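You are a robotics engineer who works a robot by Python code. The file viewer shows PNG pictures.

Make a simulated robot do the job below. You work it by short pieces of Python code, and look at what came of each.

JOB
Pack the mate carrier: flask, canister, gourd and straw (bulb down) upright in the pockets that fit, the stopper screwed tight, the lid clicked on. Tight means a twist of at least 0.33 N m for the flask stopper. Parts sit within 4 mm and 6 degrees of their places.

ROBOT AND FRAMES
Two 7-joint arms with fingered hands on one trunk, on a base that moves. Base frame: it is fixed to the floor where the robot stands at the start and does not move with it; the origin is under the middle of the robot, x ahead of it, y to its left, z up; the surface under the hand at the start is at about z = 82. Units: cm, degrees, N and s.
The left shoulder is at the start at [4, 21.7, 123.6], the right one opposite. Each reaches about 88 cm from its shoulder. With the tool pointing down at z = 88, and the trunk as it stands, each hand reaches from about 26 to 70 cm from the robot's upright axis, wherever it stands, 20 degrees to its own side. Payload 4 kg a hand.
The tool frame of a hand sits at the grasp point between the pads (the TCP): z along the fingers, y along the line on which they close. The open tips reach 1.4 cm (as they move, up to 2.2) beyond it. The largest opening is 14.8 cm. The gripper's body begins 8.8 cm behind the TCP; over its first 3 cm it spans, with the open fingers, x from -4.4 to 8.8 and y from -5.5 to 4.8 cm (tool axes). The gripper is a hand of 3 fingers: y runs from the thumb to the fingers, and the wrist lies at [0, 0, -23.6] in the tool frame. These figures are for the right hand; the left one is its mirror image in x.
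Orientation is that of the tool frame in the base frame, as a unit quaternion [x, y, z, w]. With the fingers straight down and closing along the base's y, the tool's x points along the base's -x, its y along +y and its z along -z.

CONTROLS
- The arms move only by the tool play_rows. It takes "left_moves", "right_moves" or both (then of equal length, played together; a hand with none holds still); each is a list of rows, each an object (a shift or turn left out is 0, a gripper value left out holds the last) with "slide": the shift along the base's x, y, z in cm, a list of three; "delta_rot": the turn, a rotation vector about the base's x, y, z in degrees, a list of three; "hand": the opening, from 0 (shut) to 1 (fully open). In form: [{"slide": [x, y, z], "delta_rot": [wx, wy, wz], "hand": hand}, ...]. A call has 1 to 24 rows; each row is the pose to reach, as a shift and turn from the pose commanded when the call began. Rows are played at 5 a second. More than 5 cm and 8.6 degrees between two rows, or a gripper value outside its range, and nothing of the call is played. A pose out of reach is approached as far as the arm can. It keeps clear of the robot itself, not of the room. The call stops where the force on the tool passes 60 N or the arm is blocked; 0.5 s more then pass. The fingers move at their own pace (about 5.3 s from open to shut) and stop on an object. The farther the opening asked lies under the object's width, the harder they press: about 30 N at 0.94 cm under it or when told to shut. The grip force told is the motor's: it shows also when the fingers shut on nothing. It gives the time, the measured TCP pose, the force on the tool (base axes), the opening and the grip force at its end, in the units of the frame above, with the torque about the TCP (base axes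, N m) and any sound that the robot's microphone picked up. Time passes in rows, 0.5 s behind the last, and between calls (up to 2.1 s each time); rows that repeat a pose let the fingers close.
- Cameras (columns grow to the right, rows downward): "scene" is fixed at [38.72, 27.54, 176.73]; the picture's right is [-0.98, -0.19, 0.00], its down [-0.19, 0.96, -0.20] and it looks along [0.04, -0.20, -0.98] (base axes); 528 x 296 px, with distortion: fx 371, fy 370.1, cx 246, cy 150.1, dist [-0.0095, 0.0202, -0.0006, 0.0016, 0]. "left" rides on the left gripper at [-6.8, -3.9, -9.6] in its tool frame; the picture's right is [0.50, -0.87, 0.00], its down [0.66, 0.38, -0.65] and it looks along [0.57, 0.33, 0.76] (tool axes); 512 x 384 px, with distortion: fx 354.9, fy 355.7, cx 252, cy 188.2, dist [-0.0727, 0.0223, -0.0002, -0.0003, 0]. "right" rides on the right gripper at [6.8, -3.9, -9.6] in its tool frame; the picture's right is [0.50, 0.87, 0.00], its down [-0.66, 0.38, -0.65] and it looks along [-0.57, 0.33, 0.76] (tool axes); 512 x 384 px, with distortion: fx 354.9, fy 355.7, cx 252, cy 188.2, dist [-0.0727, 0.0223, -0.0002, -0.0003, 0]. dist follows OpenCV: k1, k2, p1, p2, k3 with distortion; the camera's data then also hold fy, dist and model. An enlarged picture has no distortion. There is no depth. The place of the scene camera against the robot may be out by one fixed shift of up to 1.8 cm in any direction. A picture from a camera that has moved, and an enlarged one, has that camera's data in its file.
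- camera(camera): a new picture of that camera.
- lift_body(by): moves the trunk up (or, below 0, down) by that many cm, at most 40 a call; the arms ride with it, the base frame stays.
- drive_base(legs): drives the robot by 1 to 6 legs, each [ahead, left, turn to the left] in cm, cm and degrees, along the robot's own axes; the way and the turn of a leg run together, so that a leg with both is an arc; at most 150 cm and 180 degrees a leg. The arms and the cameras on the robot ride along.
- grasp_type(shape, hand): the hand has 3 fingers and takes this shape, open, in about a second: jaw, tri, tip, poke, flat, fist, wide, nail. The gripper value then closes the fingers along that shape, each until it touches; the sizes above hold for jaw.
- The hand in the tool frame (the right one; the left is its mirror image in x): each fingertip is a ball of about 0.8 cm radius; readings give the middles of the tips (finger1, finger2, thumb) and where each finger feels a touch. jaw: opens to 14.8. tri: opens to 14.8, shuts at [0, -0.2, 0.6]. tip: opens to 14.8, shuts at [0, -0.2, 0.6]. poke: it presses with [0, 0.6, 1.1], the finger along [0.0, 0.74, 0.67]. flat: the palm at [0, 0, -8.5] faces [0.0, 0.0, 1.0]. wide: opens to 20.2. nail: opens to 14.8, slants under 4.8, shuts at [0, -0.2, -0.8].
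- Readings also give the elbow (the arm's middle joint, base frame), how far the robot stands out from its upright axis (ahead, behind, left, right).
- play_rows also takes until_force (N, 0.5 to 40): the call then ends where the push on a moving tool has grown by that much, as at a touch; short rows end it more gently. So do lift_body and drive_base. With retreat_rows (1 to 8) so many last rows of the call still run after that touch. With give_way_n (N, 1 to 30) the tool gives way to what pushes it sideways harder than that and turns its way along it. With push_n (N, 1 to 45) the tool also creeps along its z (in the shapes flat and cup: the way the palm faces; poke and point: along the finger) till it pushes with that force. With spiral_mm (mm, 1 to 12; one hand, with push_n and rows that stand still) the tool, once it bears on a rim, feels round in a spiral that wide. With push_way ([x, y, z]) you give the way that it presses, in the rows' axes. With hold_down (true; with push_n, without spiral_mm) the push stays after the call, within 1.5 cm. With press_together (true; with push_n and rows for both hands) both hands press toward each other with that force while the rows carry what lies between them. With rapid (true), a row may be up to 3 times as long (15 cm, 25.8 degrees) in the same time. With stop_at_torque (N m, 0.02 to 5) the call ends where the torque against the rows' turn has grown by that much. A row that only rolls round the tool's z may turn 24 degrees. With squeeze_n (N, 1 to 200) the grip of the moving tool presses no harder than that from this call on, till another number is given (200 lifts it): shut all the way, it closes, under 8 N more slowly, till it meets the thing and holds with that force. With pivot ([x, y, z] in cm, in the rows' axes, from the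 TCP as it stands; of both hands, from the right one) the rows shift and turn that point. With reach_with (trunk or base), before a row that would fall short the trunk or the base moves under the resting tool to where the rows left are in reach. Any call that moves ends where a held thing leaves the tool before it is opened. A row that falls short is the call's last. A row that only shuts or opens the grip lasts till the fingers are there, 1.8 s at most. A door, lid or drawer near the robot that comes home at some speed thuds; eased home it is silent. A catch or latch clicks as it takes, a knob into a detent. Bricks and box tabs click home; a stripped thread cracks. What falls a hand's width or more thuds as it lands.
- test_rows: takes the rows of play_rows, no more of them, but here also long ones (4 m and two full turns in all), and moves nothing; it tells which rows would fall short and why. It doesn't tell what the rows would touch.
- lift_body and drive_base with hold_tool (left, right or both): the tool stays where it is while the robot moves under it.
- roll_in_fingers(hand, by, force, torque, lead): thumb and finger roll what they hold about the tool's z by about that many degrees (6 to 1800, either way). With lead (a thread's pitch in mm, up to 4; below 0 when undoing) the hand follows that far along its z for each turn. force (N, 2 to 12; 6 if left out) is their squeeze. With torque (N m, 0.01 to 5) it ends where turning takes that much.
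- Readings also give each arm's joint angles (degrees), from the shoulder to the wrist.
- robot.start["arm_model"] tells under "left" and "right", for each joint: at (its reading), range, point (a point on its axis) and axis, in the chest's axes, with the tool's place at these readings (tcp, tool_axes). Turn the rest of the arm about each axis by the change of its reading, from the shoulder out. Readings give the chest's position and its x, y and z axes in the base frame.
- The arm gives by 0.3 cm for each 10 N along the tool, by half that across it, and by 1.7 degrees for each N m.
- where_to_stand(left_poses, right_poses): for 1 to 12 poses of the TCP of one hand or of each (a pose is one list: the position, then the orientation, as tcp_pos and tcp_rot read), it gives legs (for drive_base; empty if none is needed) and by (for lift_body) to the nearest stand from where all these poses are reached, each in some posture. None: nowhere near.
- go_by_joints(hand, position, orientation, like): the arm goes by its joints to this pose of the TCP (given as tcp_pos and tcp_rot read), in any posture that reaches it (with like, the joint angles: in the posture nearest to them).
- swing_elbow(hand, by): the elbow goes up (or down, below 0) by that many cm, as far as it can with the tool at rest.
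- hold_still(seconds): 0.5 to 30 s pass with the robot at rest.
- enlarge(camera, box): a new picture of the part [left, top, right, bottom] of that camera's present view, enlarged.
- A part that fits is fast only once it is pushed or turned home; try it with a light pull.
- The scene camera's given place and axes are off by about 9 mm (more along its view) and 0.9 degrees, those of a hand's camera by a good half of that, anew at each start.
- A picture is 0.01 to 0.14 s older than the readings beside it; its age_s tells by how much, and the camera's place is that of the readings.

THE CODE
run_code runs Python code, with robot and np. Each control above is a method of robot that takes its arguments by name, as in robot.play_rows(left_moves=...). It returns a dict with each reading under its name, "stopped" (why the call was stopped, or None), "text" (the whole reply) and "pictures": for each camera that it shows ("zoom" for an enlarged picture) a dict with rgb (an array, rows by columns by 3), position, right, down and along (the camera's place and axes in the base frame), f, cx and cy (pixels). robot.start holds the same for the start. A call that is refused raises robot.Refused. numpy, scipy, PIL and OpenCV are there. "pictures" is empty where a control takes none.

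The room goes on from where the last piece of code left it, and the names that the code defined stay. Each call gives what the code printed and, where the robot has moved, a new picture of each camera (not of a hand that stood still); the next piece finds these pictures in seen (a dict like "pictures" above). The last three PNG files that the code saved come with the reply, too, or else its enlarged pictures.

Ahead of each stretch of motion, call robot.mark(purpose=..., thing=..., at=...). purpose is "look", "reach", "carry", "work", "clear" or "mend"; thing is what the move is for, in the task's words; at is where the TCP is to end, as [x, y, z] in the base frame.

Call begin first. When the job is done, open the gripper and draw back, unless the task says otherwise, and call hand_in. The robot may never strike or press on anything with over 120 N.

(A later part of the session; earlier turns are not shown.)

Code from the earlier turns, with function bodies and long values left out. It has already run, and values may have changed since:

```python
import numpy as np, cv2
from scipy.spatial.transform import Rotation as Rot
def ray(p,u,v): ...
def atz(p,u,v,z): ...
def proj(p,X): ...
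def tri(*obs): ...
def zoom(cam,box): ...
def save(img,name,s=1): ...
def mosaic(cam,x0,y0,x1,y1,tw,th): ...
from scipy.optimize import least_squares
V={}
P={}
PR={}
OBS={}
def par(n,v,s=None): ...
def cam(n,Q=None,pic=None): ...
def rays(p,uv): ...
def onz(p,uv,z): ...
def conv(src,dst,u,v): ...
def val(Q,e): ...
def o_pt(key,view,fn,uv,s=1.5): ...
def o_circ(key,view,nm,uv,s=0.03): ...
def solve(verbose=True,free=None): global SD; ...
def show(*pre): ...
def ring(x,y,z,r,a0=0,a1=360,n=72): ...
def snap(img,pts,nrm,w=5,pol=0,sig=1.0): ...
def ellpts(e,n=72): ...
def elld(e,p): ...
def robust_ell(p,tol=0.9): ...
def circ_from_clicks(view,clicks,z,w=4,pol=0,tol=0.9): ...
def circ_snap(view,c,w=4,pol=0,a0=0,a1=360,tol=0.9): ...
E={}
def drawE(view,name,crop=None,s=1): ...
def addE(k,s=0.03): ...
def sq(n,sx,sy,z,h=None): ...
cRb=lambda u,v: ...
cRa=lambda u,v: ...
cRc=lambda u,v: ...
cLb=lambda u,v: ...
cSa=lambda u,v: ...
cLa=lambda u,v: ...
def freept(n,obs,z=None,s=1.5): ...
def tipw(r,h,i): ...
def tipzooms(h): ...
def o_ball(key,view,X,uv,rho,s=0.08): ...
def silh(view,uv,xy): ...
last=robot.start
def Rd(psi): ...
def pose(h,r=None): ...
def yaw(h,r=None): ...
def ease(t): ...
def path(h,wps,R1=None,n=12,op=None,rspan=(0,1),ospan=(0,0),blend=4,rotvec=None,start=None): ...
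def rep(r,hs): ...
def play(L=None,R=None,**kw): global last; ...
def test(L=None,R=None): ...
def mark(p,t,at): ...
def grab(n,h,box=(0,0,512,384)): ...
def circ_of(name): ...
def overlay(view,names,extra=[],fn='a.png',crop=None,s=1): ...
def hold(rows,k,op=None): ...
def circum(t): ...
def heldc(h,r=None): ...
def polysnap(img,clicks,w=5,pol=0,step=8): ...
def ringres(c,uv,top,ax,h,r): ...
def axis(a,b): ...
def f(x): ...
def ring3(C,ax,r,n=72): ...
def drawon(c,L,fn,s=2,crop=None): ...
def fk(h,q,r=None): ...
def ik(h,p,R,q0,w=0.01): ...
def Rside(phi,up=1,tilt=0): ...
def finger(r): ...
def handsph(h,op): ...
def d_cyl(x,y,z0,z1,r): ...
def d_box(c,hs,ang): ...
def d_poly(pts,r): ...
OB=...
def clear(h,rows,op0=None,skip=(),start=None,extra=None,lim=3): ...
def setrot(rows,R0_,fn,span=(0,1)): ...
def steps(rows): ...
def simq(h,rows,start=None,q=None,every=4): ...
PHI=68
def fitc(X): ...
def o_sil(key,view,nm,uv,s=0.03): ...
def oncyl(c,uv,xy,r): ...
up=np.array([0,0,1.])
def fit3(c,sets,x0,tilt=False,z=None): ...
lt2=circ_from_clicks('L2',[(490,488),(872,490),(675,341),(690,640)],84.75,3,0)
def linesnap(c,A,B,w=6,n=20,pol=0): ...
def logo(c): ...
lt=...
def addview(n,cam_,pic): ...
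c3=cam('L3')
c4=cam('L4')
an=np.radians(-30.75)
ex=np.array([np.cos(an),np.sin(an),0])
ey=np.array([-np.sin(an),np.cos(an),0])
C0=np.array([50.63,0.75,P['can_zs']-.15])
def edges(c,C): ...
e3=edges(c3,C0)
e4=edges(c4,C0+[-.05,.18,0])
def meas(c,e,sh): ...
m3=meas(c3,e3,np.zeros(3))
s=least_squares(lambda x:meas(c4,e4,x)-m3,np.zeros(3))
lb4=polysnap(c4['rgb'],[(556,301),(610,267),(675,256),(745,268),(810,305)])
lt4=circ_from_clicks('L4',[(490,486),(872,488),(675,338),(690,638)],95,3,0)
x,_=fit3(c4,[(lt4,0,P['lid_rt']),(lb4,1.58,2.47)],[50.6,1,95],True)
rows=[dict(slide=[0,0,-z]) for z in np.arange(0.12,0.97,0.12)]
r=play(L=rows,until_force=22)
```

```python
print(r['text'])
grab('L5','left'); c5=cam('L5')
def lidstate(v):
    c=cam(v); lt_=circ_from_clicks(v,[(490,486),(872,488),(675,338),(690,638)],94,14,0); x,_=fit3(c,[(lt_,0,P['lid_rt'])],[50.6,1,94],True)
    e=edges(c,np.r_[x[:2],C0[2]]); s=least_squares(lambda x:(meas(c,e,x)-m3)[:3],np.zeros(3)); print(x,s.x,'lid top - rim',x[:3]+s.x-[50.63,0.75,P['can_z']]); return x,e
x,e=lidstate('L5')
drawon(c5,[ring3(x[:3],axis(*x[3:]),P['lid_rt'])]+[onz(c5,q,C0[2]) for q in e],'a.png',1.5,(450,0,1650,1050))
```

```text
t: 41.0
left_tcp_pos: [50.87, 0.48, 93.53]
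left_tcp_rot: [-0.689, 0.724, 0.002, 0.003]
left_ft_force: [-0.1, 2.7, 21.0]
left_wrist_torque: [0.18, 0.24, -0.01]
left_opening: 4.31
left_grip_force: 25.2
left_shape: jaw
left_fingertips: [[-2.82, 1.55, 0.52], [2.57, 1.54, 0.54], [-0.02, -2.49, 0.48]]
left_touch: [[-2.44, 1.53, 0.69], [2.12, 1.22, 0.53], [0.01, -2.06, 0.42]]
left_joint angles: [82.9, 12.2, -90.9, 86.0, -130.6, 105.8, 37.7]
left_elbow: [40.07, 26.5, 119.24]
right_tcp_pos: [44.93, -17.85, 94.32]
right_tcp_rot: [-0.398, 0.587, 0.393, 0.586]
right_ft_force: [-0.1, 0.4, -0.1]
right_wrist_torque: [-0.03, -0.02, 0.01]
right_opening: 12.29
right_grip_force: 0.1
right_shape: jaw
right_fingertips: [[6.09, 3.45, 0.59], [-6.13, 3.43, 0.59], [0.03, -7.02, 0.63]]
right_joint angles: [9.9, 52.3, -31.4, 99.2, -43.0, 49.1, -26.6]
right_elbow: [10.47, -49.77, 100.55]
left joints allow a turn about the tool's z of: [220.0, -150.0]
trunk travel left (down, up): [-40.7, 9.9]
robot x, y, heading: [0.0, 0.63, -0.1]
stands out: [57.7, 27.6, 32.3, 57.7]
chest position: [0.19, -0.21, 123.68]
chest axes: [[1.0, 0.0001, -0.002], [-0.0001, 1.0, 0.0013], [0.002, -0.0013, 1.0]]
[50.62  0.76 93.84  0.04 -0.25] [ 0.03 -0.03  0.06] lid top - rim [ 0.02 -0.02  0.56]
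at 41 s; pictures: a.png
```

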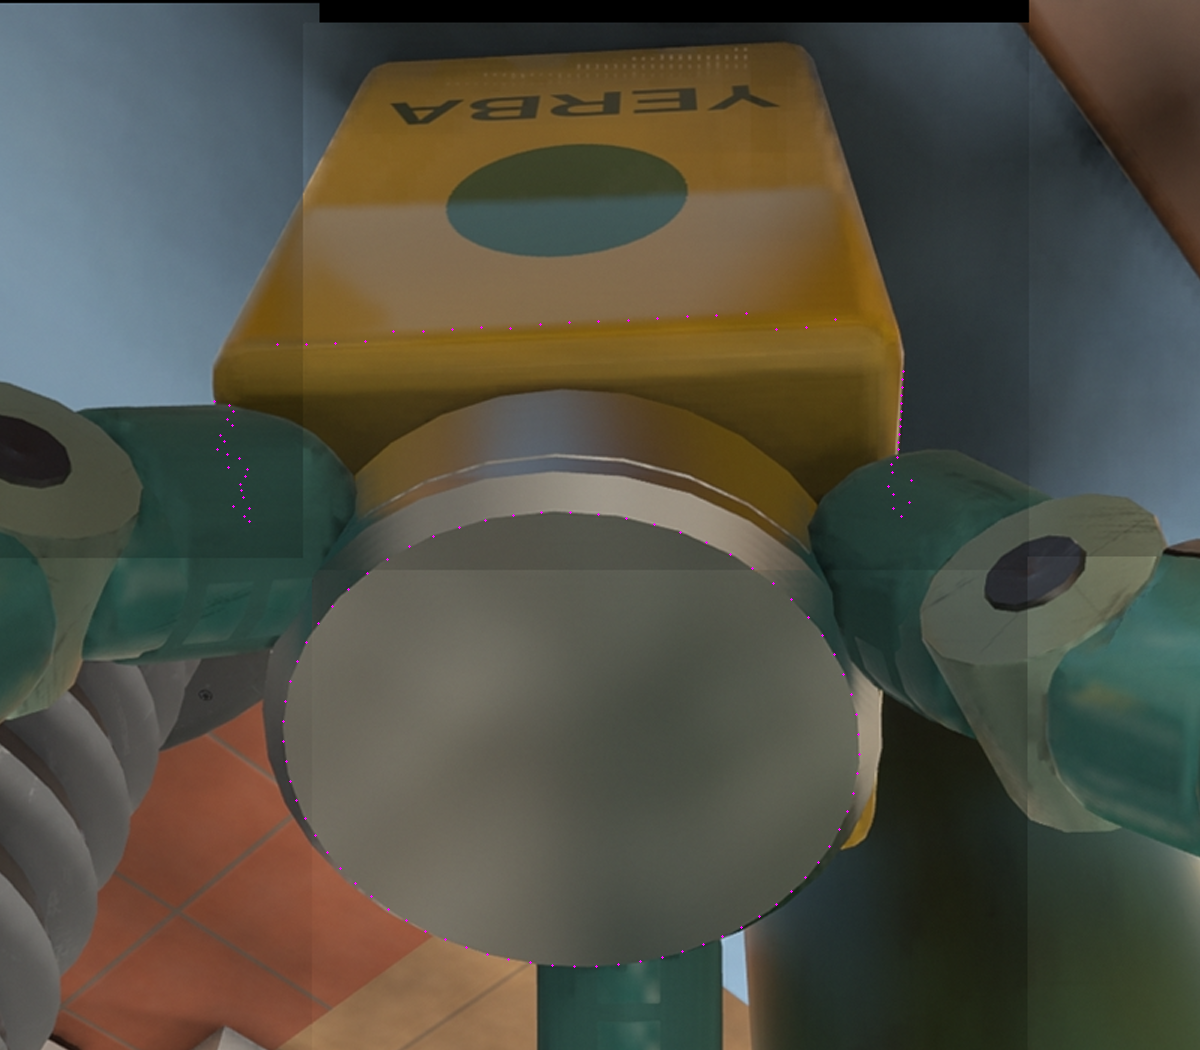

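```python
rows=[dict(slide=[0,0.04,-z]) for z in (0.14,0.28,0.42,0.56)]
r=play(L=rows,until_force=15)
```

```text
t 42.1 stopped: None
left pos [50.87, 0.48, 93.5] ypr [87.16 -0.09  0.4 ] F [-2.1, 3.3, 33.0] T [0.27, 0.23, -0.05] open 4.33 grip 24.8
   tips [[-2.82, 1.55, 0.52], [2.49, 1.29, 0.52], [-0.02, -2.49, 0.48]] q [82.8, 12.1, -91.0, 85.6, -130.5, 105.6, 37.5] elbow [39.91, 26.34, 119.04]
   extra {'left_touch': [[-2.55, 1.47, 0.8], [2.12, 1.25, 0.63], [-0.11, -2.09, 0.67]], "left joints allow a turn about the tool's z of": [220.0, -150.0]}
at 42 s; pictures: scene, right
```

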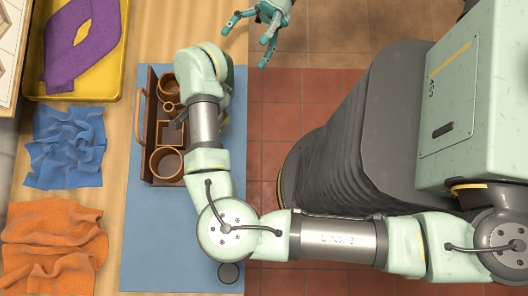

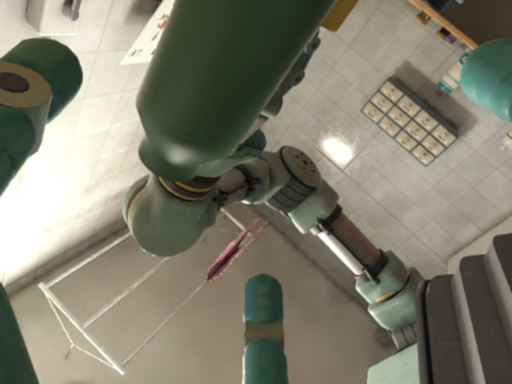

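```python
rows=[dict(slide=[0,0.03,z]) for z in (0.5,1.1,1.6,2.0,2.4,2.6,2.6,2.6)]
r=play(L=rows)
grab('L6','left'); save(np.hstack([V[v]['pic']['rgb'][0:680,400:960] for v in('L5','L6')]),'a.png',1.3)
```

```text
t 43.8 stopped: None
left pos [50.81, 0.82, 94.45] ypr [87.08 -0.08  0.08] F [0.3, 0.0, -2.1] T [0.01, -0.01, 0.0] open 4.28 grip 25.4
   tips [[-2.82, 1.55, 0.52], [2.51, 1.47, 0.46], [-0.02, -2.49, 0.48]] q [83.9, 12.8, -90.7, 87.3, -129.9, 106.3, 38.1] elbow [40.01, 26.69, 119.81]
   extra {'left_mean force': [0.26, -0.55, -1.42], 'left_touch': [[-2.43, 1.45, 0.64], [2.13, 1.18, 0.49], [-0.01, -2.11, 0.44]], 'right_mean force': [-0.03, 0.03, 0.09], "left joints allow a turn about the tool's z of": [220.0, -150.0], 'heard': 'snap'}
at 44 s; pictures: scene, right, left, a.png
```

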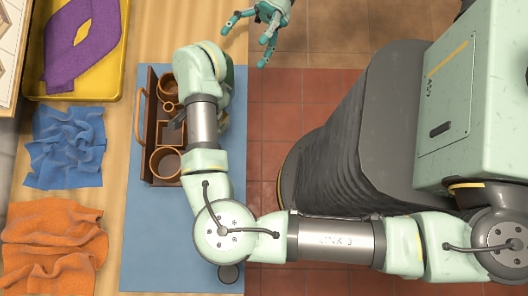

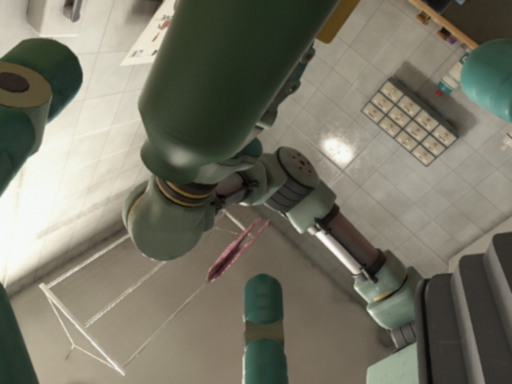

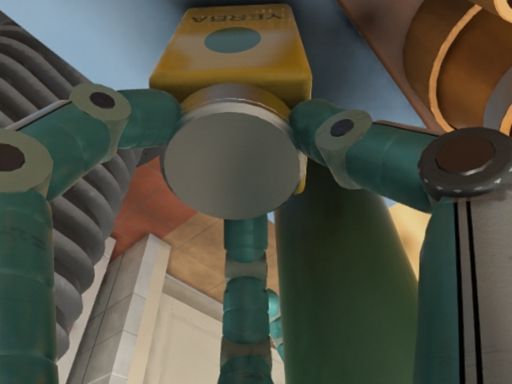

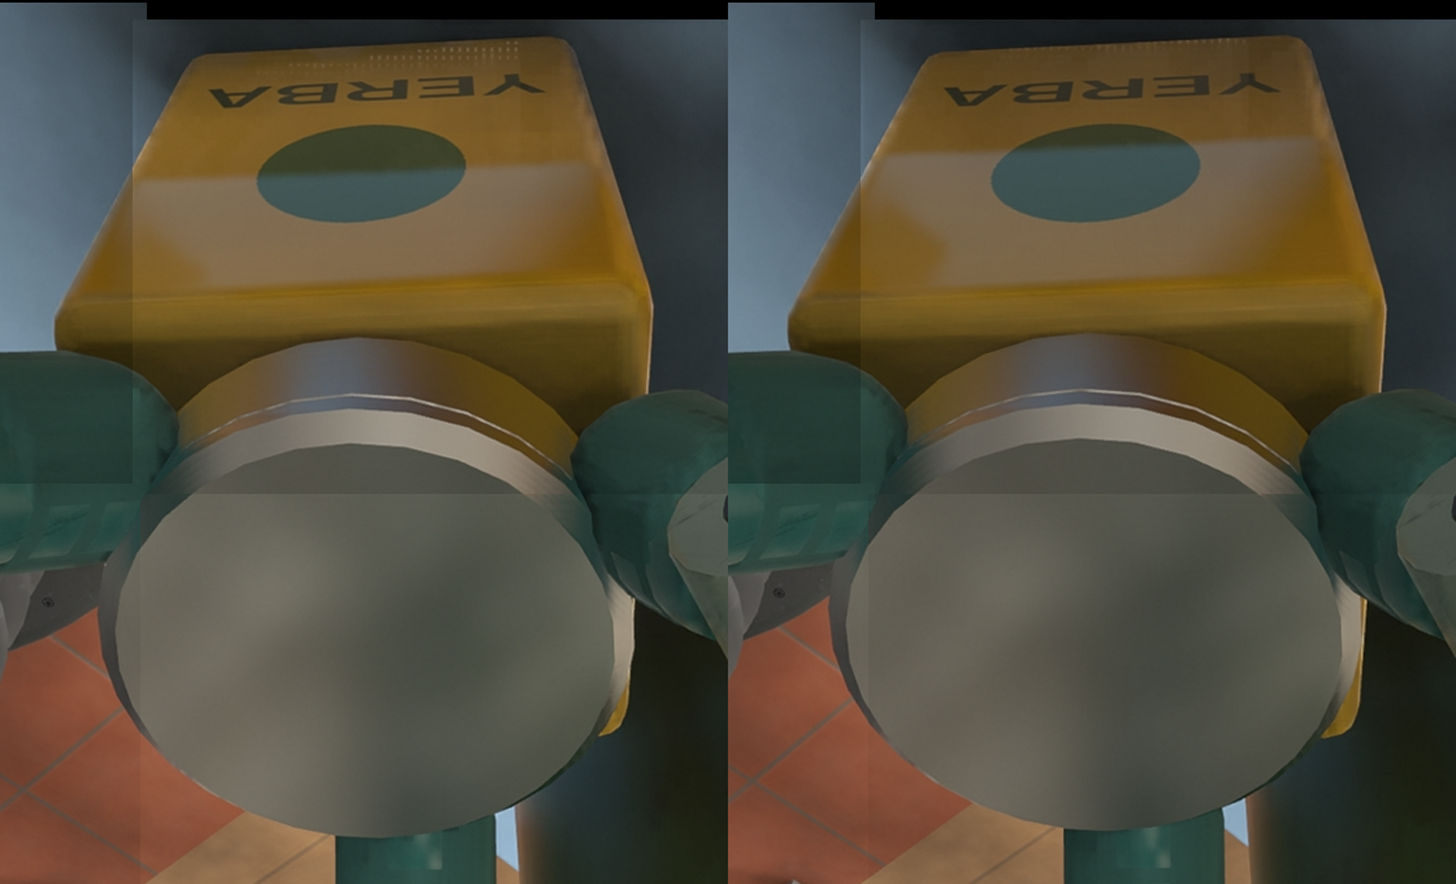

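```python
hc=heldc('left',V['L3']['read']); par('lid3_x',hc[0],0.1);par('lid3_y',hc[1],0.1);par('lid3_z',96.5); o_circ('lid','L3',('lid3_x','lid3_y','lid3_z','lid_rt'),lt)
hc=heldc('left',V['L2']['read']); par('lid2_x',hc[0],0.1);par('lid2_y',hc[1],0.1);par('lid2_z',84.8); o_circ('lid','L2',('lid2_x','lid2_y','lid2_z','lid_rt'),lt2)
for n,uv in dict(r1f=(632,515),r1n=(675,540),r2f=(393,677),r2n=(432,689)).items(): freept(n,{'L2':np.array(uv)/0.7},'rest_z',3)
im=V['L3']['pic']['rgb']; o_sil('sa','L3',('fl_x','fl_y','fl_rb'),polysnap(im,[(790,640),(803,840),(816,1030)]),0.06);o_sil('sb','L3',('fl_x','fl_y','fl_rb'),polysnap(im,[(1105,585),(1155,700),(1203,812)]),0.06)
E[('L3','pG_o')]=polysnap(im,[(1270,12),(1215,95),(1192,190),(1200,260),(1245,330)]); addE(('L3','pG_o'),0.06)
solve(); show('left_','right_','L3','pF','pT','pS','can','fl_','st_','mat','pl_')
del OB['can']
p_,R_=pose('left'); R1=Rd(87.15-48.65); off=R1.apply([-0.24,0.38,0])[:2]; t=np.array([P['pS_x'],P['pS_y']])-off
held=np.array([[*Rd(87.15).inv().apply(sx*2.4*ex+sy*2.4*ey+[-.37,.3,0])[:2],z,.45] for sx in(-1,0,1) for sy in(-1,0,1) for z in (2,6,9.95)])
rows=path('left',[[p_[0]+0.5,p_[1]+0.8,103.3],[*t,103.3],[*t,100.4]],R1,n=15,blend=6,rspan=(0.25,0.85)); steps(rows); clear('left',rows,extra=held); test(L=rows)
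clear('left',[dict(slide=[0,0,-z]) for z in (2,4,5.5)],start=(np.r_[t,100.4],R1)); clear('left',[dict(slide=[0,0,-z]) for z in (2,4,5.5)],5.6,start=(np.r_[t,100.4],R1))
```

```text
cost 122.7 worst [(5.7, ('R4', 'sa')), (4.2, ('R0', 'lid_t')), (3.8, ('S0', 'go_i')), (2.9, ('R2', 'm3')), (2.9, ('L0', 'st_t')), (2.5, ('R1', 'pF_i')), (2.4, ('R3', 'pF_o')), (2.4, ('R0', 'pG_o'))]
left_tx=0.37±0.06  left_rx=-0.22±0.14  left_ty=0.25±0.08  left_ry=-0.15±0.16  left_tz=0.28±0.09  left_rz=0.40±0.11
right_tx=-0.68±0.05  right_rx=-0.37±0.08  right_ty=-0.44±0.07  right_ry=0.03±0.09  right_tz=1.03±0.08  right_rz=-0.03±0.10
L3_tx=-0.12±0.06  L3_rx=-0.01±0.08  L3_ty=0.05±0.06  L3_ry=-0.02±0.08  L3_tz=-0.03±0.06  L3_rz=0.02±0.07
pF_x=58.91±0.04  pF_y=13.93±0.04  pF_z=92.12±0.09  pF_ro=3.84±0.01  pF_ri=3.53±0.01
pT_x=61.27±0.04  pT_y=0.74±0.04  pT_z=92.63±0.09  pT_ro=1.30±0.01  pT_ri=0.98±0.01
pS_x=60.26±0.05  pS_y=6.27±0.04  pS_z=89.28±0.10  pS_h=3.22±0.02  pS_a=10.54±0.27
can_x=50.47±0.04  can_y=0.88±0.03  can_z=93.33±0.08  can_ro=2.04±0.01  can_ri=1.78±0.01  can_zs=91.91±0.12  can_h=2.68±0.02  can_a=-30.44±0.50
fl_x=50.64±0.04  fl_y=-8.74±0.04  fl_z=103.13±0.08  fl_ro=2.09±0.01  fl_ri=1.79±0.01  fl_rb=3.38±0.01  fl_rn=2.15±30.00
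st_x=40.11±0.06  st_y=35.98±0.06  st_z=86.11±0.10  st_rt=2.31±0.01
mat_z=83.12±0.11
pl_z=84.53±0.12
max step 1.83 6.72
left {'pS': (0.55, 'held', 14), 'flask': (0.87, 'f2', 0), 'table': (0.88, 'held', 0), 'plate': (0.9, 'held', 0), 'pF': (1.03, 'held', 14), 'tube': (1.35, 'held', 11), 'wall': (1.68, 'held', 14), 'handle': (1.78, 'held', 13), 'flneck': (2.15, 'f2', 1)}
every row is in reach
left fingertips at the last pose, as now bent (base frame): [[61.5, 8.7, 100.0], [57.4, 5.4, 100.0], [61.8, 3.8, 100.0]]
left {'handle': (0.42, 'f1', 2), 'tube': (1.38, 'th', 2), 'pF': (2.04, 'f1', 2), 'wall': (2.37, 'f1', 2)}
left {'handle': (0.34, 'th', 2), 'tube': (1.17, 'th', 2), 'pF': (1.75, 'f1', 2), 'wall': (2.05, 'f1', 2)}
at 44 s; pictures: scene
```

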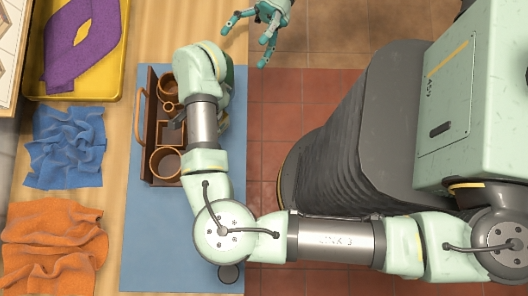

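```python
mark('carry','canister',[*t,95.0])
r=play(L=rows)
grab('L7','left')
def sqline(cx,cy,z,h,a,n=15):
    R=Rot.from_euler('z',a,degrees=True); K=[R.apply([sx*h,sy*h,0])+[cx,cy,z] for sx,sy in((-1,-1),(1,-1),(1,1),(-1,1),(-1,-1))]
    return np.vstack([np.linspace(A,B,n) for A,B in zip(K,K[1:])])
hc=heldc('left');print(hc)
overlay('L7',['pF_o','pT_o'],[sqline(P['pS_x'],P['pS_y'],P['pS_z'],3.22,P['pS_a']),sqline(hc[0],hc[1],last['left_tcp_pos'][2]-10.4,2.785,10.6)])
Z=zoom('scene',[130,100,218,150]); save(Z,'b.png',2)
```

```text
t 47.2 stopped: None
left pos [60.36, 5.69, 100.65] ypr [38.64  0.18  0.18] F [0.7, 0.5, -1.5] T [0.0, 0.01, -0.01] open 4.27 grip 25.0
   tips [[-2.82, 1.55, 0.52], [2.48, 1.35, 0.47], [-0.02, -2.49, 0.48]] q [94.7, 11.0, -98.2, 63.6, -115.1, 103.2, -31.5] elbow [40.15, 25.62, 126.4]
   extra {'left_touch': [[-2.44, 1.38, 0.62], [2.04, 1.2, 0.53], [0.09, -2.14, 0.5]], "left joints allow a turn about the tool's z of": [140.0, -220.0]}
[ 60.29   6.11 100.15]
at 47 s; pictures: scene, right, left, a.png, b.png
```

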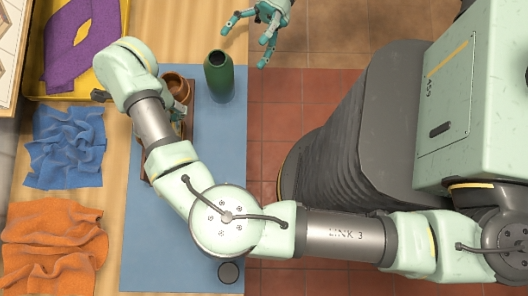

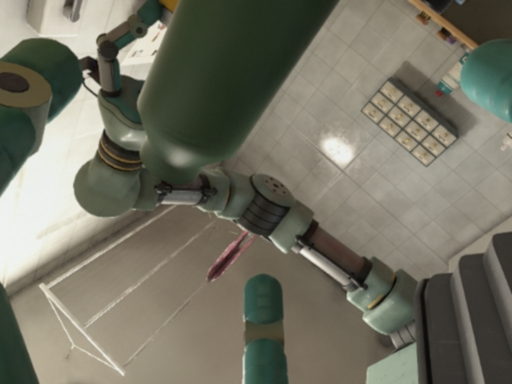

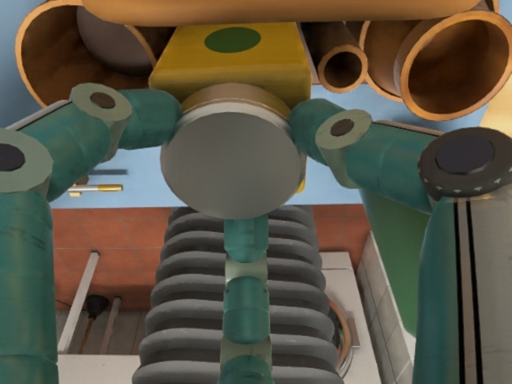

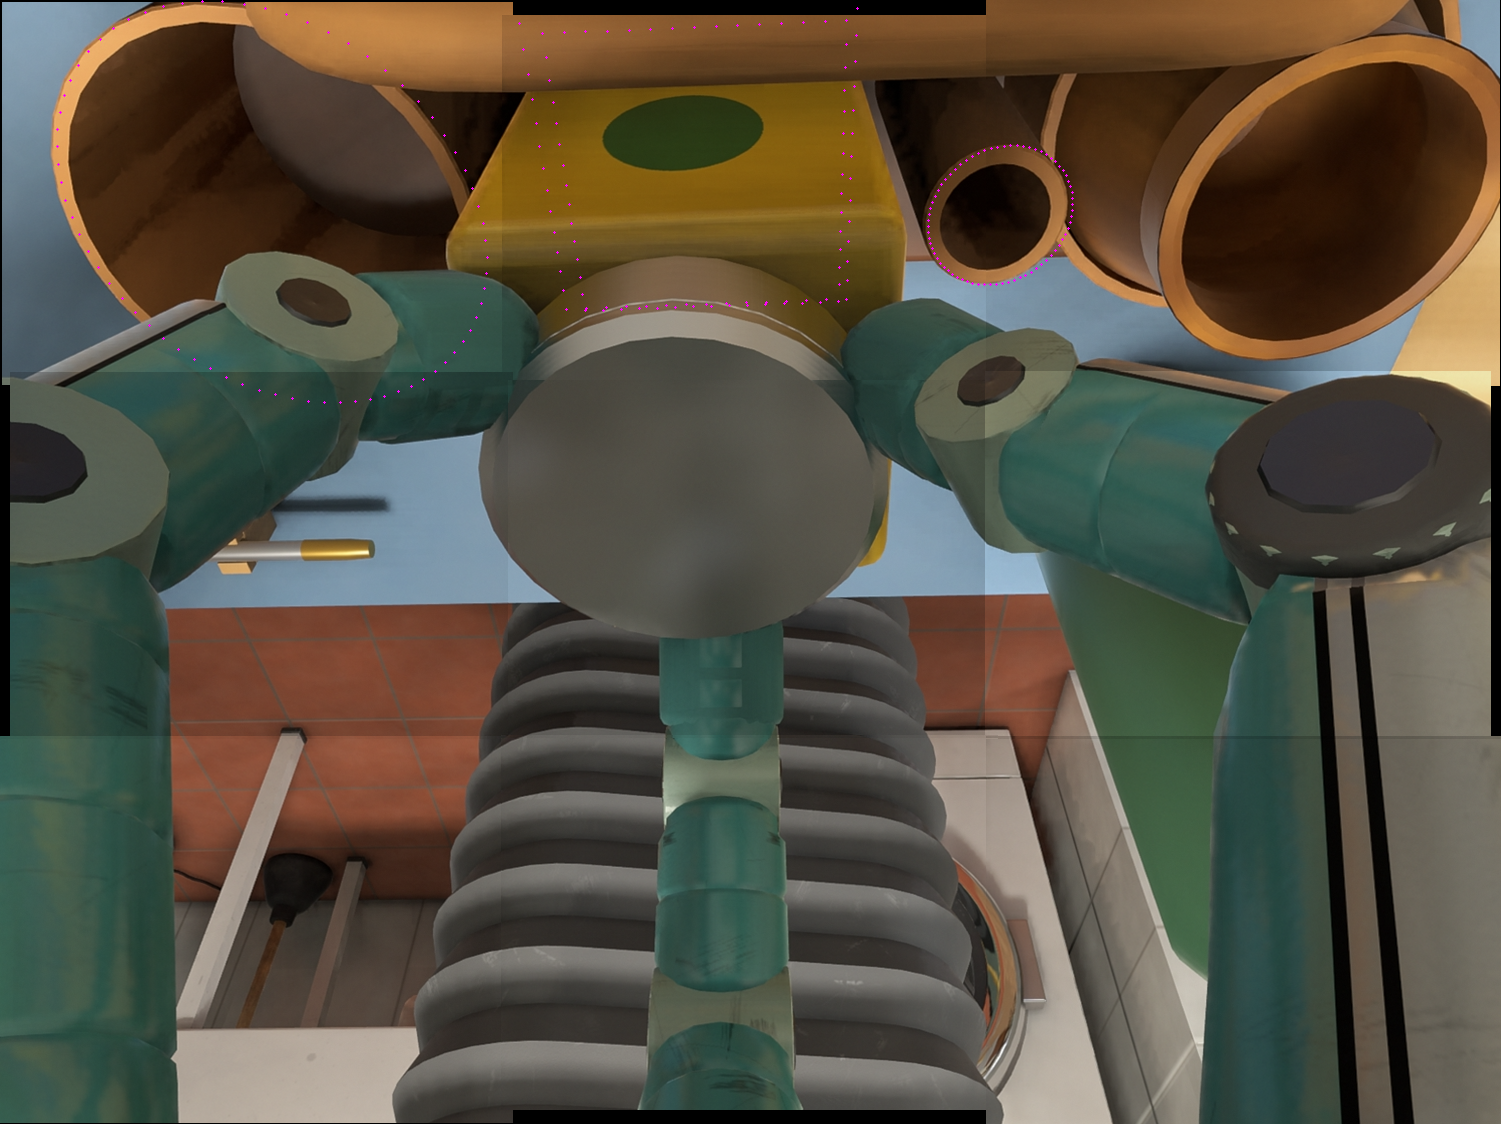

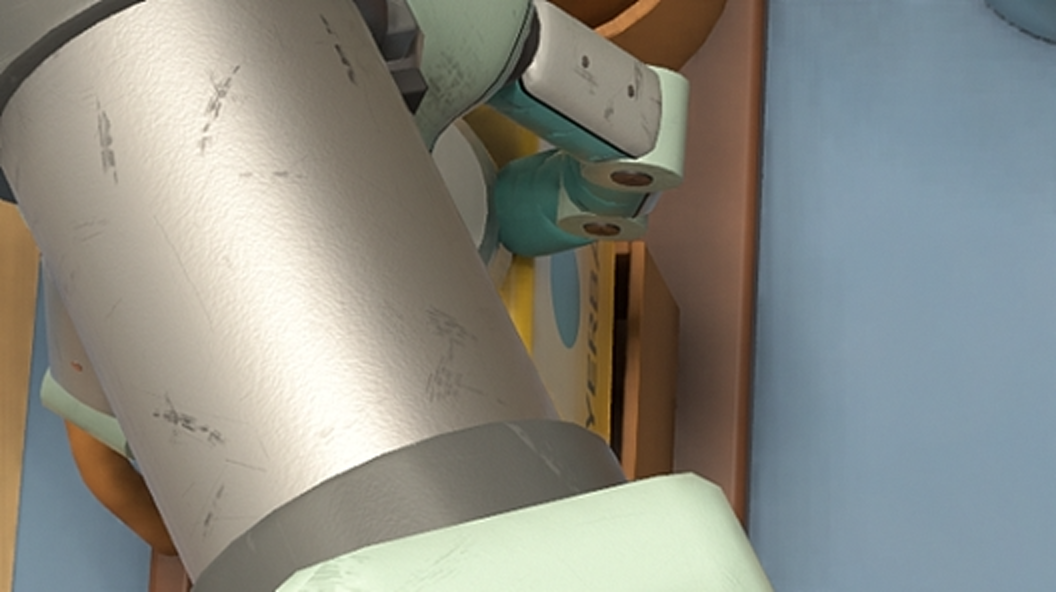

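```python
im=V['L7']['pic']['rgb']
E[('L7','pT_i')]=circ_snap('L7',circ_of('pT_i'),9,1); addE(('L7','pT_i'))
E[('L7','pF_i')]=np.vstack([polysnap(im,[(150,305),(95,235),(69,160),(78,85),(130,35),(185,22),(228,25)]),polysnap(im,[(385,92),(432,142),(462,195)])]); addE(('L7','pF_i'))
E[('L7','pF_o')]=polysnap(im,[(125,318),(75,240),(52,160),(62,75),(115,20)]); addE(('L7','pF_o'))
freept('stip',{'L7':(374,548)},'straw_z',3)
def own(v): return [v+'_t'+a for a in 'xyz']+[v+'_r'+a for a in 'xyz']
solve(); show('L7','left_','pS','pF','pT')
c=cam('L7'); lt7=circ_from_clicks('L7',[(490,486),(872,488),(675,338),(690,638)],100.8,4,0); x,_=fit3(c,[(lt7,0,P['lid_rt']),(polysnap(im,[(556,301),(610,267),(675,256),(745,268),(810,305)]),1.58,2.47)],[60.3,6.2,100.8],True); print('lid',x)
# canister pose carried over from L5 (upright on the mat) and checked by its logo and side edges
def frame(c): return np.stack([c['right'],c['down'],c['along']],1)
c5=cam('L5'); x5,_=fit3(c5,[(circ_from_clicks('L5',[(490,486),(872,488),(675,338),(690,638)],94,6,0),0,P['lid_rt'])],[50.6,1,94])
def logo3(c,top,ang,ax=up):
    a=np.radians(ang); n=np.array([np.cos(a),np.sin(a),0]); tg=np.array([-n[1],n[0],0]); o,d=rays(c,logo2(c)); A=top+2.785*n; X=o+d*(((A-o)@n)/(d@n))[:,None]; return fitc(np.c_[(X-top)@tg,X[:,2]-top[2]])
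def logo2(c):
    im=c['rgb'][90:180,590:780].astype(int); m=((im[...,0]-im[...,1])<4).astype(np.uint8); m=cv2.morphologyEx(m,cv2.MORPH_OPEN,np.ones((3,3)))
    return max(cv2.findContours(m,cv2.RETR_EXTERNAL,cv2.CHAIN_APPROX_NONE)[0],key=cv2.contourArea)[:,0]+[590,90]
print(logo3(c5,x5[:3],59.3),logo3(c,x[:3],10.7))
cz=cam('S0',pic=Z); n_=np.array([np.cos(np.radians(10.55)),np.sin(np.radians(10.55))]); pc=np.array([P['pS_x'],P['pS_y']])
print('scene: canister bottom edge',(onz(cz,np.array([(614,250),(611,440)])/2-.25,x[2]-10.65+.1)[:,:2]-pc)@n_,'pocket inner',(onz(cz,np.array([(630,255),(623,470)])/2-.25,P['pS_z'])[:,:2]-pc)@n_)
```

```text
cost 153.5 worst [(8.2, ('L7', 'pF_i')), (5.8, ('R4', 'sa')), (4.2, ('R0', 'lid_t')), (3.8, ('S0', 'go_i')), (3.0, ('L0', 'st_t')), (2.9, ('R2', 'm3')), (2.5, ('R0', 'pG_o')), (2.4, ('R3', 'pF_o'))]
L7_tx=0.03±0.05  L7_rx=-0.03±0.09  L7_ty=0.00±0.05  L7_ry=0.07±0.09  L7_tz=-0.01±0.05  L7_rz=-0.01±0.08
left_tx=0.35±0.06  left_rx=-0.29±0.13  left_ty=0.23±0.08  left_ry=-0.02±0.14  left_tz=0.29±0.08  left_rz=0.40±0.10
pS_x=60.25±0.04  pS_y=6.28±0.04  pS_z=89.29±0.10  pS_h=3.22±0.02  pS_a=10.58±0.26
pF_x=58.90±0.04  pF_y=13.93±0.04  pF_z=92.13±0.09  pF_ro=3.84±0.01  pF_ri=3.53±0.01
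pT_x=61.26±0.04  pT_y=0.75±0.04  pT_z=92.65±0.09  pT_ro=1.29±0.01  pT_ri=0.98±0.01
lid [ 60.29   6.03 100.8    0.09   0.21]
(array([ 0.04, -5.19]), np.float64(1.408701434617171)) (array([-0.01, -4.97]), np.float64(1.3564119396433807))
scene: canister bottom edge [-2.79 -2.88] pocket inner [-2.96 -2.99]
at 47 s; pictures: none, as the robot has not moved
```

```python
del OBS[('L7','pF_i')]
rows=[dict(slide=[0.02,0.25,-z],delta_rot=[0,0,-0.5]) for z in (0.25,0.5,0.75,1.0,1.3,1.8,2.3,2.8,3.3,3.8,4.3,4.8,5.2,5.45,5.65,5.85,6.05,6.2)]
r=play(L=rows,until_force=4)
```

```text
t 51.3 stopped: stopped in row 18 (left hand): the force on the tool changed by as much as was asked; the commanded pose now lies on the row's line, as far along as the tool got
left pos [60.36, 5.85, 94.81] ypr [38.28  0.11  0.32] F [0.2, 0.9, -0.3] T [0.06, -0.01, 0.05] open 4.27 grip 24.6
   tips [[-2.82, 1.55, 0.52], [2.48, 1.35, 0.47], [-0.02, -2.49, 0.48]] q [89.2, 10.8, -99.0, 62.5, -116.6, 97.9, -30.1] elbow [40.41, 25.47, 122.57]
   extra {'left_touch': [[-2.38, 1.31, 0.59], [2.16, 1.14, 0.47], [0.01, -2.08, 0.5]], "left joints allow a turn about the tool's z of": [140.0, -220.0], 'stopped in row 18 (left hand)': "the force on the tool changed by as much as was asked; the commanded pose now lies on the row's line, as far along as the tool got"}
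at 51 s; pictures: scene, right, left
```

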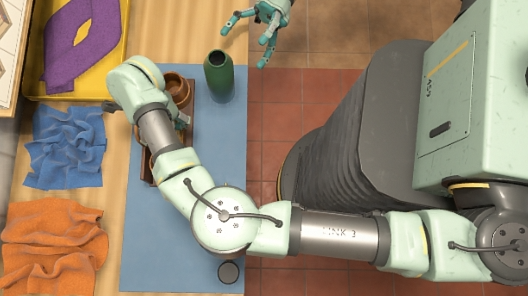

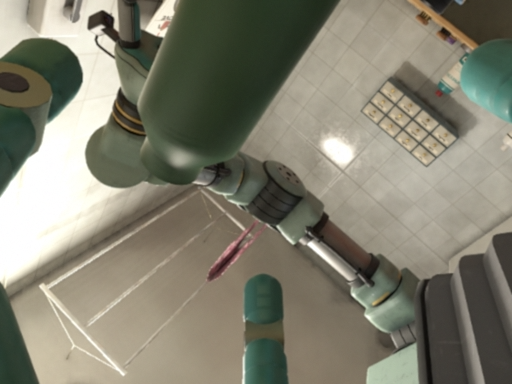

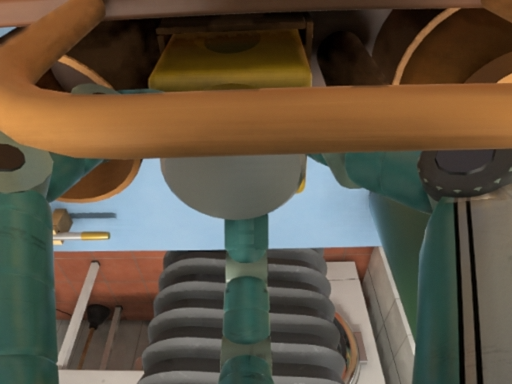

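```python
OB['can']=d_box([P['pS_x'],P['pS_y'],88.9],[2.8,2.8,4.4],10.5); OB['lid']=d_cyl(P['pS_x'],P['pS_y'],93,95.1,2.47)
p_,R_=pose('left')
rows=[dict(slide=[0,0,0],hand=5.9/14.8)]+path('left',[p_+[-0.25,0.15,3.0]],None,n=3)
clear('left',rows,5.9)
mark('clear','canister',p_+[-0.25,0.15,3.0])
r=play(L=rows)
p_,R_=pose('left'); sxy=np.array([P['st_x'],P['st_y']])
rows=path('left',[p_+[-7,1,2.5],[*sxy,99],[*sxy,90.5]],Rd(83),n=17,op=6.8,blend=9,rspan=(0.2,0.95),ospan=(0.3,1)); steps(rows); clear('left',rows)
tt=robot.test_rows(left_moves=rows)['text']; print(tt); assert tt.startswith('every') and r['stopped'] is None
mark('reach','stopper',[*sxy,85.25])
r=play(L=rows)
grab('L8','left'); overlay('L8',['st_t'],s=0.7)
S2=mosaic('scene',120,40,250,215,88,49); save(S2,'b.png')
```

```text
left {'lid': (0.04, 'f1', 1), 'can': (0.08, 'f1', 0), 'handle': (0.31, 'f1', 0), 'tube': (1.08, 'th', 0), 'pF': (1.65, 'f1', 0), 'wall': (1.89, 'f1', 0)}
t 53.4 stopped: None
left pos [60.04, 5.85, 97.7] ypr [38.28 -0.07  0.15] F [-0.6, 0.1, -0.8] T [-0.03, 0.02, 0.01] open 5.94 grip 0.1
   tips [[-3.32, 1.83, 0.6], [3.24, 1.9, 0.63], [-0.01, -3.73, 0.61]] q [92.2, 11.7, -98.9, 64.4, -115.5, 100.2, -30.4] elbow [40.45, 26.09, 124.69]
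   extra {"left joints allow a turn about the tool's z of": [140.0, -220.0]}
max step 3.81 4.37
left {'handle': (1.24, 'th', 0), 'lid': (1.36, 'f1', 0)}
every row is in reach
left fingertips at the last pose, as now bent (base frame): [[38.6, 39.8, 90.0], [37.8, 33.3, 90.0], [43.8, 35.8, 90.0]]
t 57.9 stopped: None
left pos [40.08, 36.09, 90.65] ypr [82.62  0.26 -0.23] F [1.0, -0.2, 0.3] T [-0.01, 0.02, -0.01] open 6.8 grip 0.0
   tips [[-3.55, 2.13, 0.64], [3.66, 2.07, 0.65], [0.03, -4.14, 0.6]] q [82.6, 68.8, -99.0, 116.2, -126.7, 91.6, 14.1] elbow [19.75, 54.68, 120.98]
   extra {"left joints allow a turn about the tool's z of": [190.0, -190.0]}
at 58 s; pictures: scene, left, a.png, b.png
```

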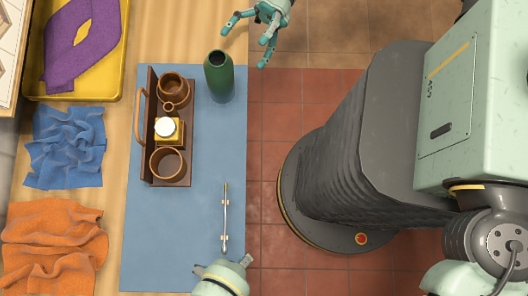

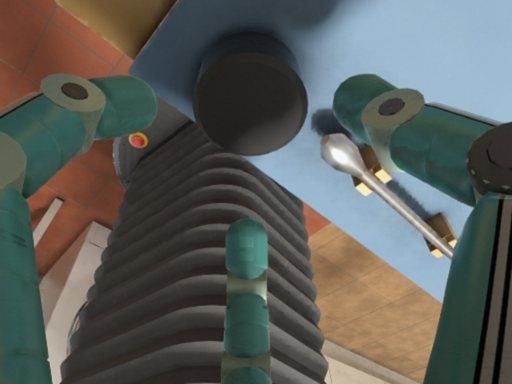

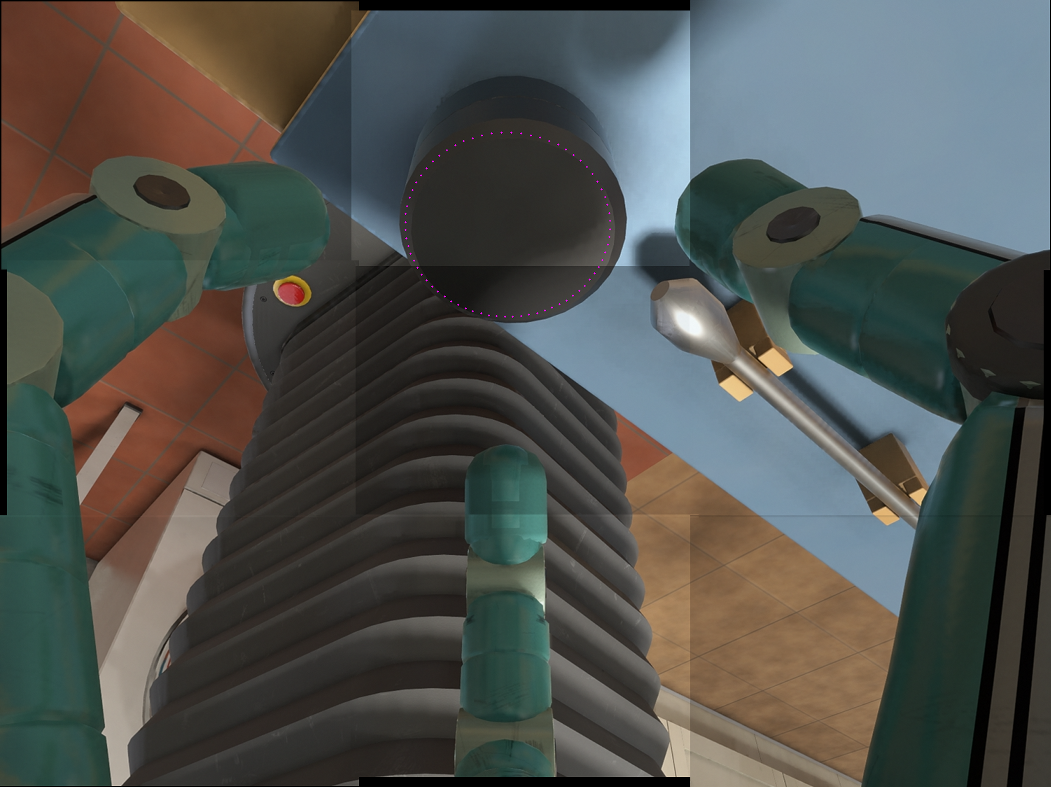

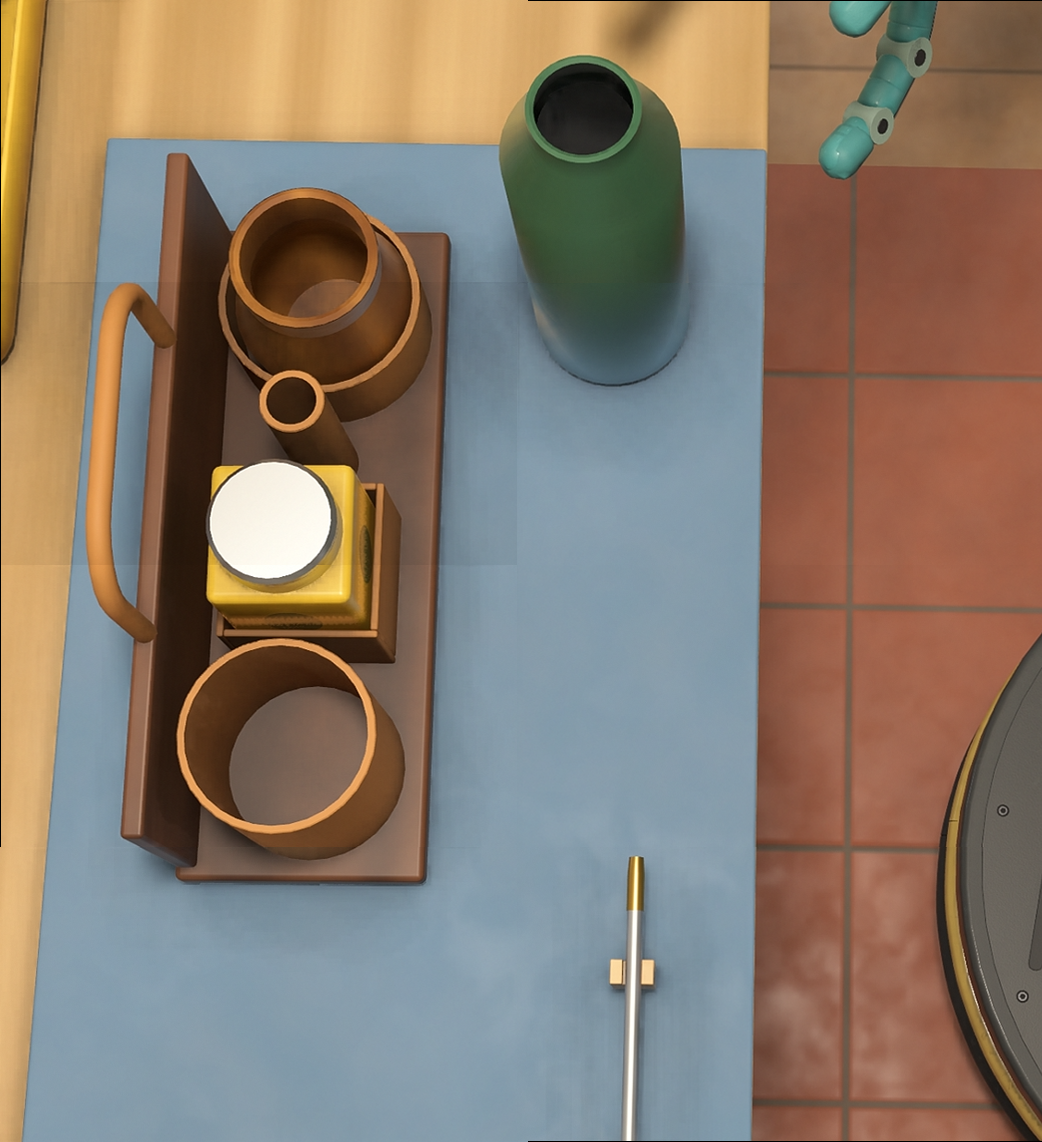

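```python
for n,uv in dict(r1n=(886,515),r2f=(775,361),r2n=(736,388)).items(): freept(n,{'L8':np.array(uv)/0.7},'rest_z',3)
freept('m2',{'L8':np.array((271,155))/0.7},'mat_z',4)
c=cam('L8'); so=polysnap(c['rgb'],np.array([(402,205),(402,245),(425,290),(470,316),(520,322),(580,303),(617,262),(626,215),(620,182)])/0.7)
sb_=polysnap(c['rgb'],np.array([(440,102),(470,83),(512,76),(555,85),(585,105)])/0.7)
print(fitc(onz(c,so,P['st_z']-0.25)),fitc(onz(c,sb_,P['mat_z'])),sxy)
t=sxy-Rd(83).apply([-0.1,0.25,0])[:2]
rows=hold(path('left',[[*t,85.3]],Rd(83),n=6),2,op=0); clear('left',rows[:6])
r=play(L=rows,squeeze_n=35); print(circum(last['left_fingertips']),heldc('left'))
grab('L9','left')
```

```text
(array([40.13, 35.81]), np.float64(2.597806733820824)) (array([40.04, 35.72]), np.float64(2.700458314100266)) [40.09 35.96]
left {'stopper': (0.49, 'f1', 5), 'table': (0.61, 'f1', 5)}
t 61.2 stopped: None
left pos [40.4, 35.94, 85.04] ypr [83.11 -0.24 -0.1 ] F [-0.5, 0.7, -0.4] T [0.0, -0.02, -0.06] open 4.55 grip 29.8
   tips [[-2.56, 1.54, 0.5], [2.81, 1.61, 0.57], [-0.02, -2.58, 0.47]] q [74.9, 66.1, -99.6, 112.4, -129.6, 83.8, 18.4] elbow [21.0, 53.92, 118.75]
   extra {'left_mean force': [-0.02, -0.12, -0.13], 'left_touch': [[-2.15, 1.38, 0.44], [2.39, 1.34, 0.54], [0.06, -2.21, 0.41]], 'right_mean force': [0.16, 0.16, 0.13], "left joints allow a turn about the tool's z of": [200.0, -180.0]}
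(array([0.14, 0.36]), np.float64(2.946493223993271)) [40.03 35.84 84.54]
at 61 s; pictures: scene, left, 329_zoom.png, 330_zoom.png, 331_zoom.png
```

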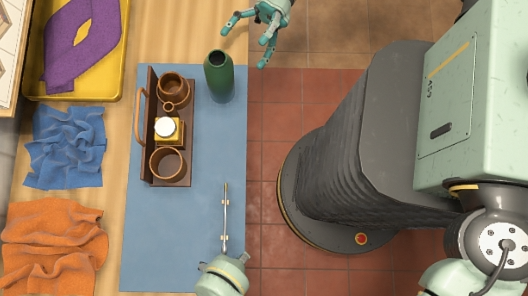

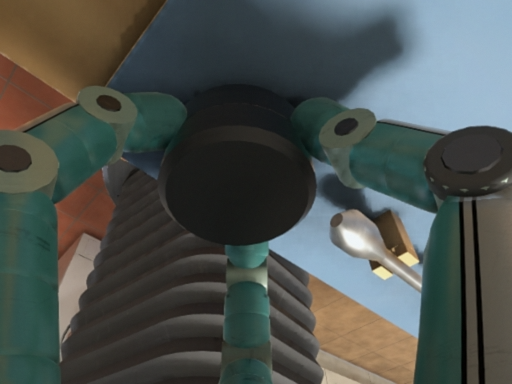

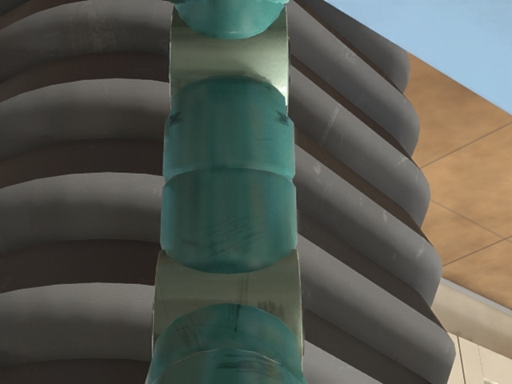

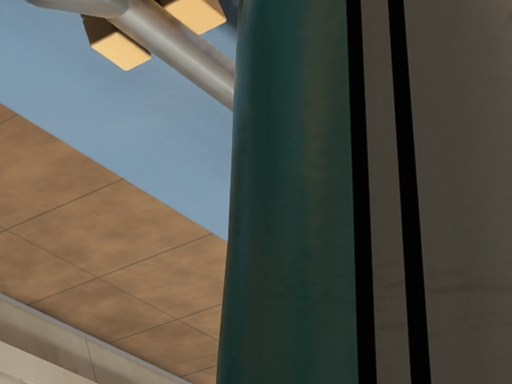

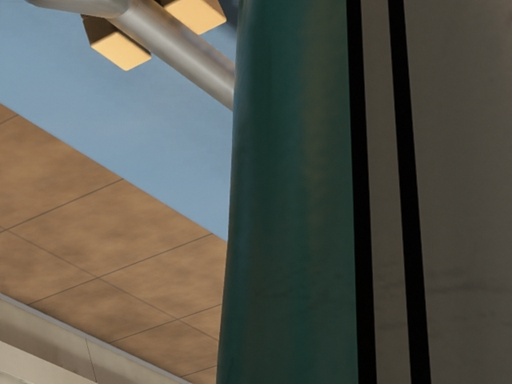

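```python
R1=Rside(PHI,-1); F=np.array([P['fl_x'],P['fl_y'],93.9]); tg=F+R1.apply([0,1.3,-0.45])
rows=path('right',[F+R1.apply([0,1.65,-3]),tg],R1,n=9,op=10.8,ospan=(0.7,1)); clear('right',rows)
tt=robot.test_rows(right_moves=rows)['text']; print(tt); assert tt.startswith('every')
mark('reach','flask',tg)
r=play(R=rows)
print([tipw(last,'right',i).round(2) for i in range(3)],[np.linalg.norm(tipw(last,'right',i)[:2]-F[:2]).round(2) for i in range(3)])
Z=zoom('scene',[175,30,263,105]); save(Z,'b.png',2)
```

```text
right {'flask': (0.03, 'f1', 8), 'flneck': (1.36, 'f2', 8), 'table': (1.66, 'cam', 8)}
every row is in reach
right fingertips at the last pose, as now bent (base frame): [[46.3, -6.8, 87.8], [46.3, -6.8, 100.0], [56.0, -10.8, 93.9]]
t 63.7 stopped: None
right pos [49.3, -8.57, 93.76] ypr [ 90.03 -21.86  89.83] F [-0.3, -0.2, 0.2] T [-0.01, 0.03, 0.0] open 10.54 grip 0.0
   tips [[5.18, 3.01, 0.56], [-5.18, 2.94, 0.69], [0.0, -6.1, 0.63]] q [21.2, 42.1, -42.0, 97.1, -49.3, 38.2, -16.7] elbow [16.3, -44.48, 97.7]
   extra {'left_touch': [[-2.19, 1.41, 0.54], [2.39, 1.34, 0.47], [-0.01, -2.19, 0.35]], "right joints allow a turn about the tool's z of": [280.0, -160.0]}
[array([46.72, -6.95, 88.57]), array([46.83, -6.82, 98.93]), array([ 55.2 , -10.26,  93.77])] [np.float64(4.31), np.float64(4.27), np.float64(4.8)]
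at 64 s; pictures: scene, right, b.png
```

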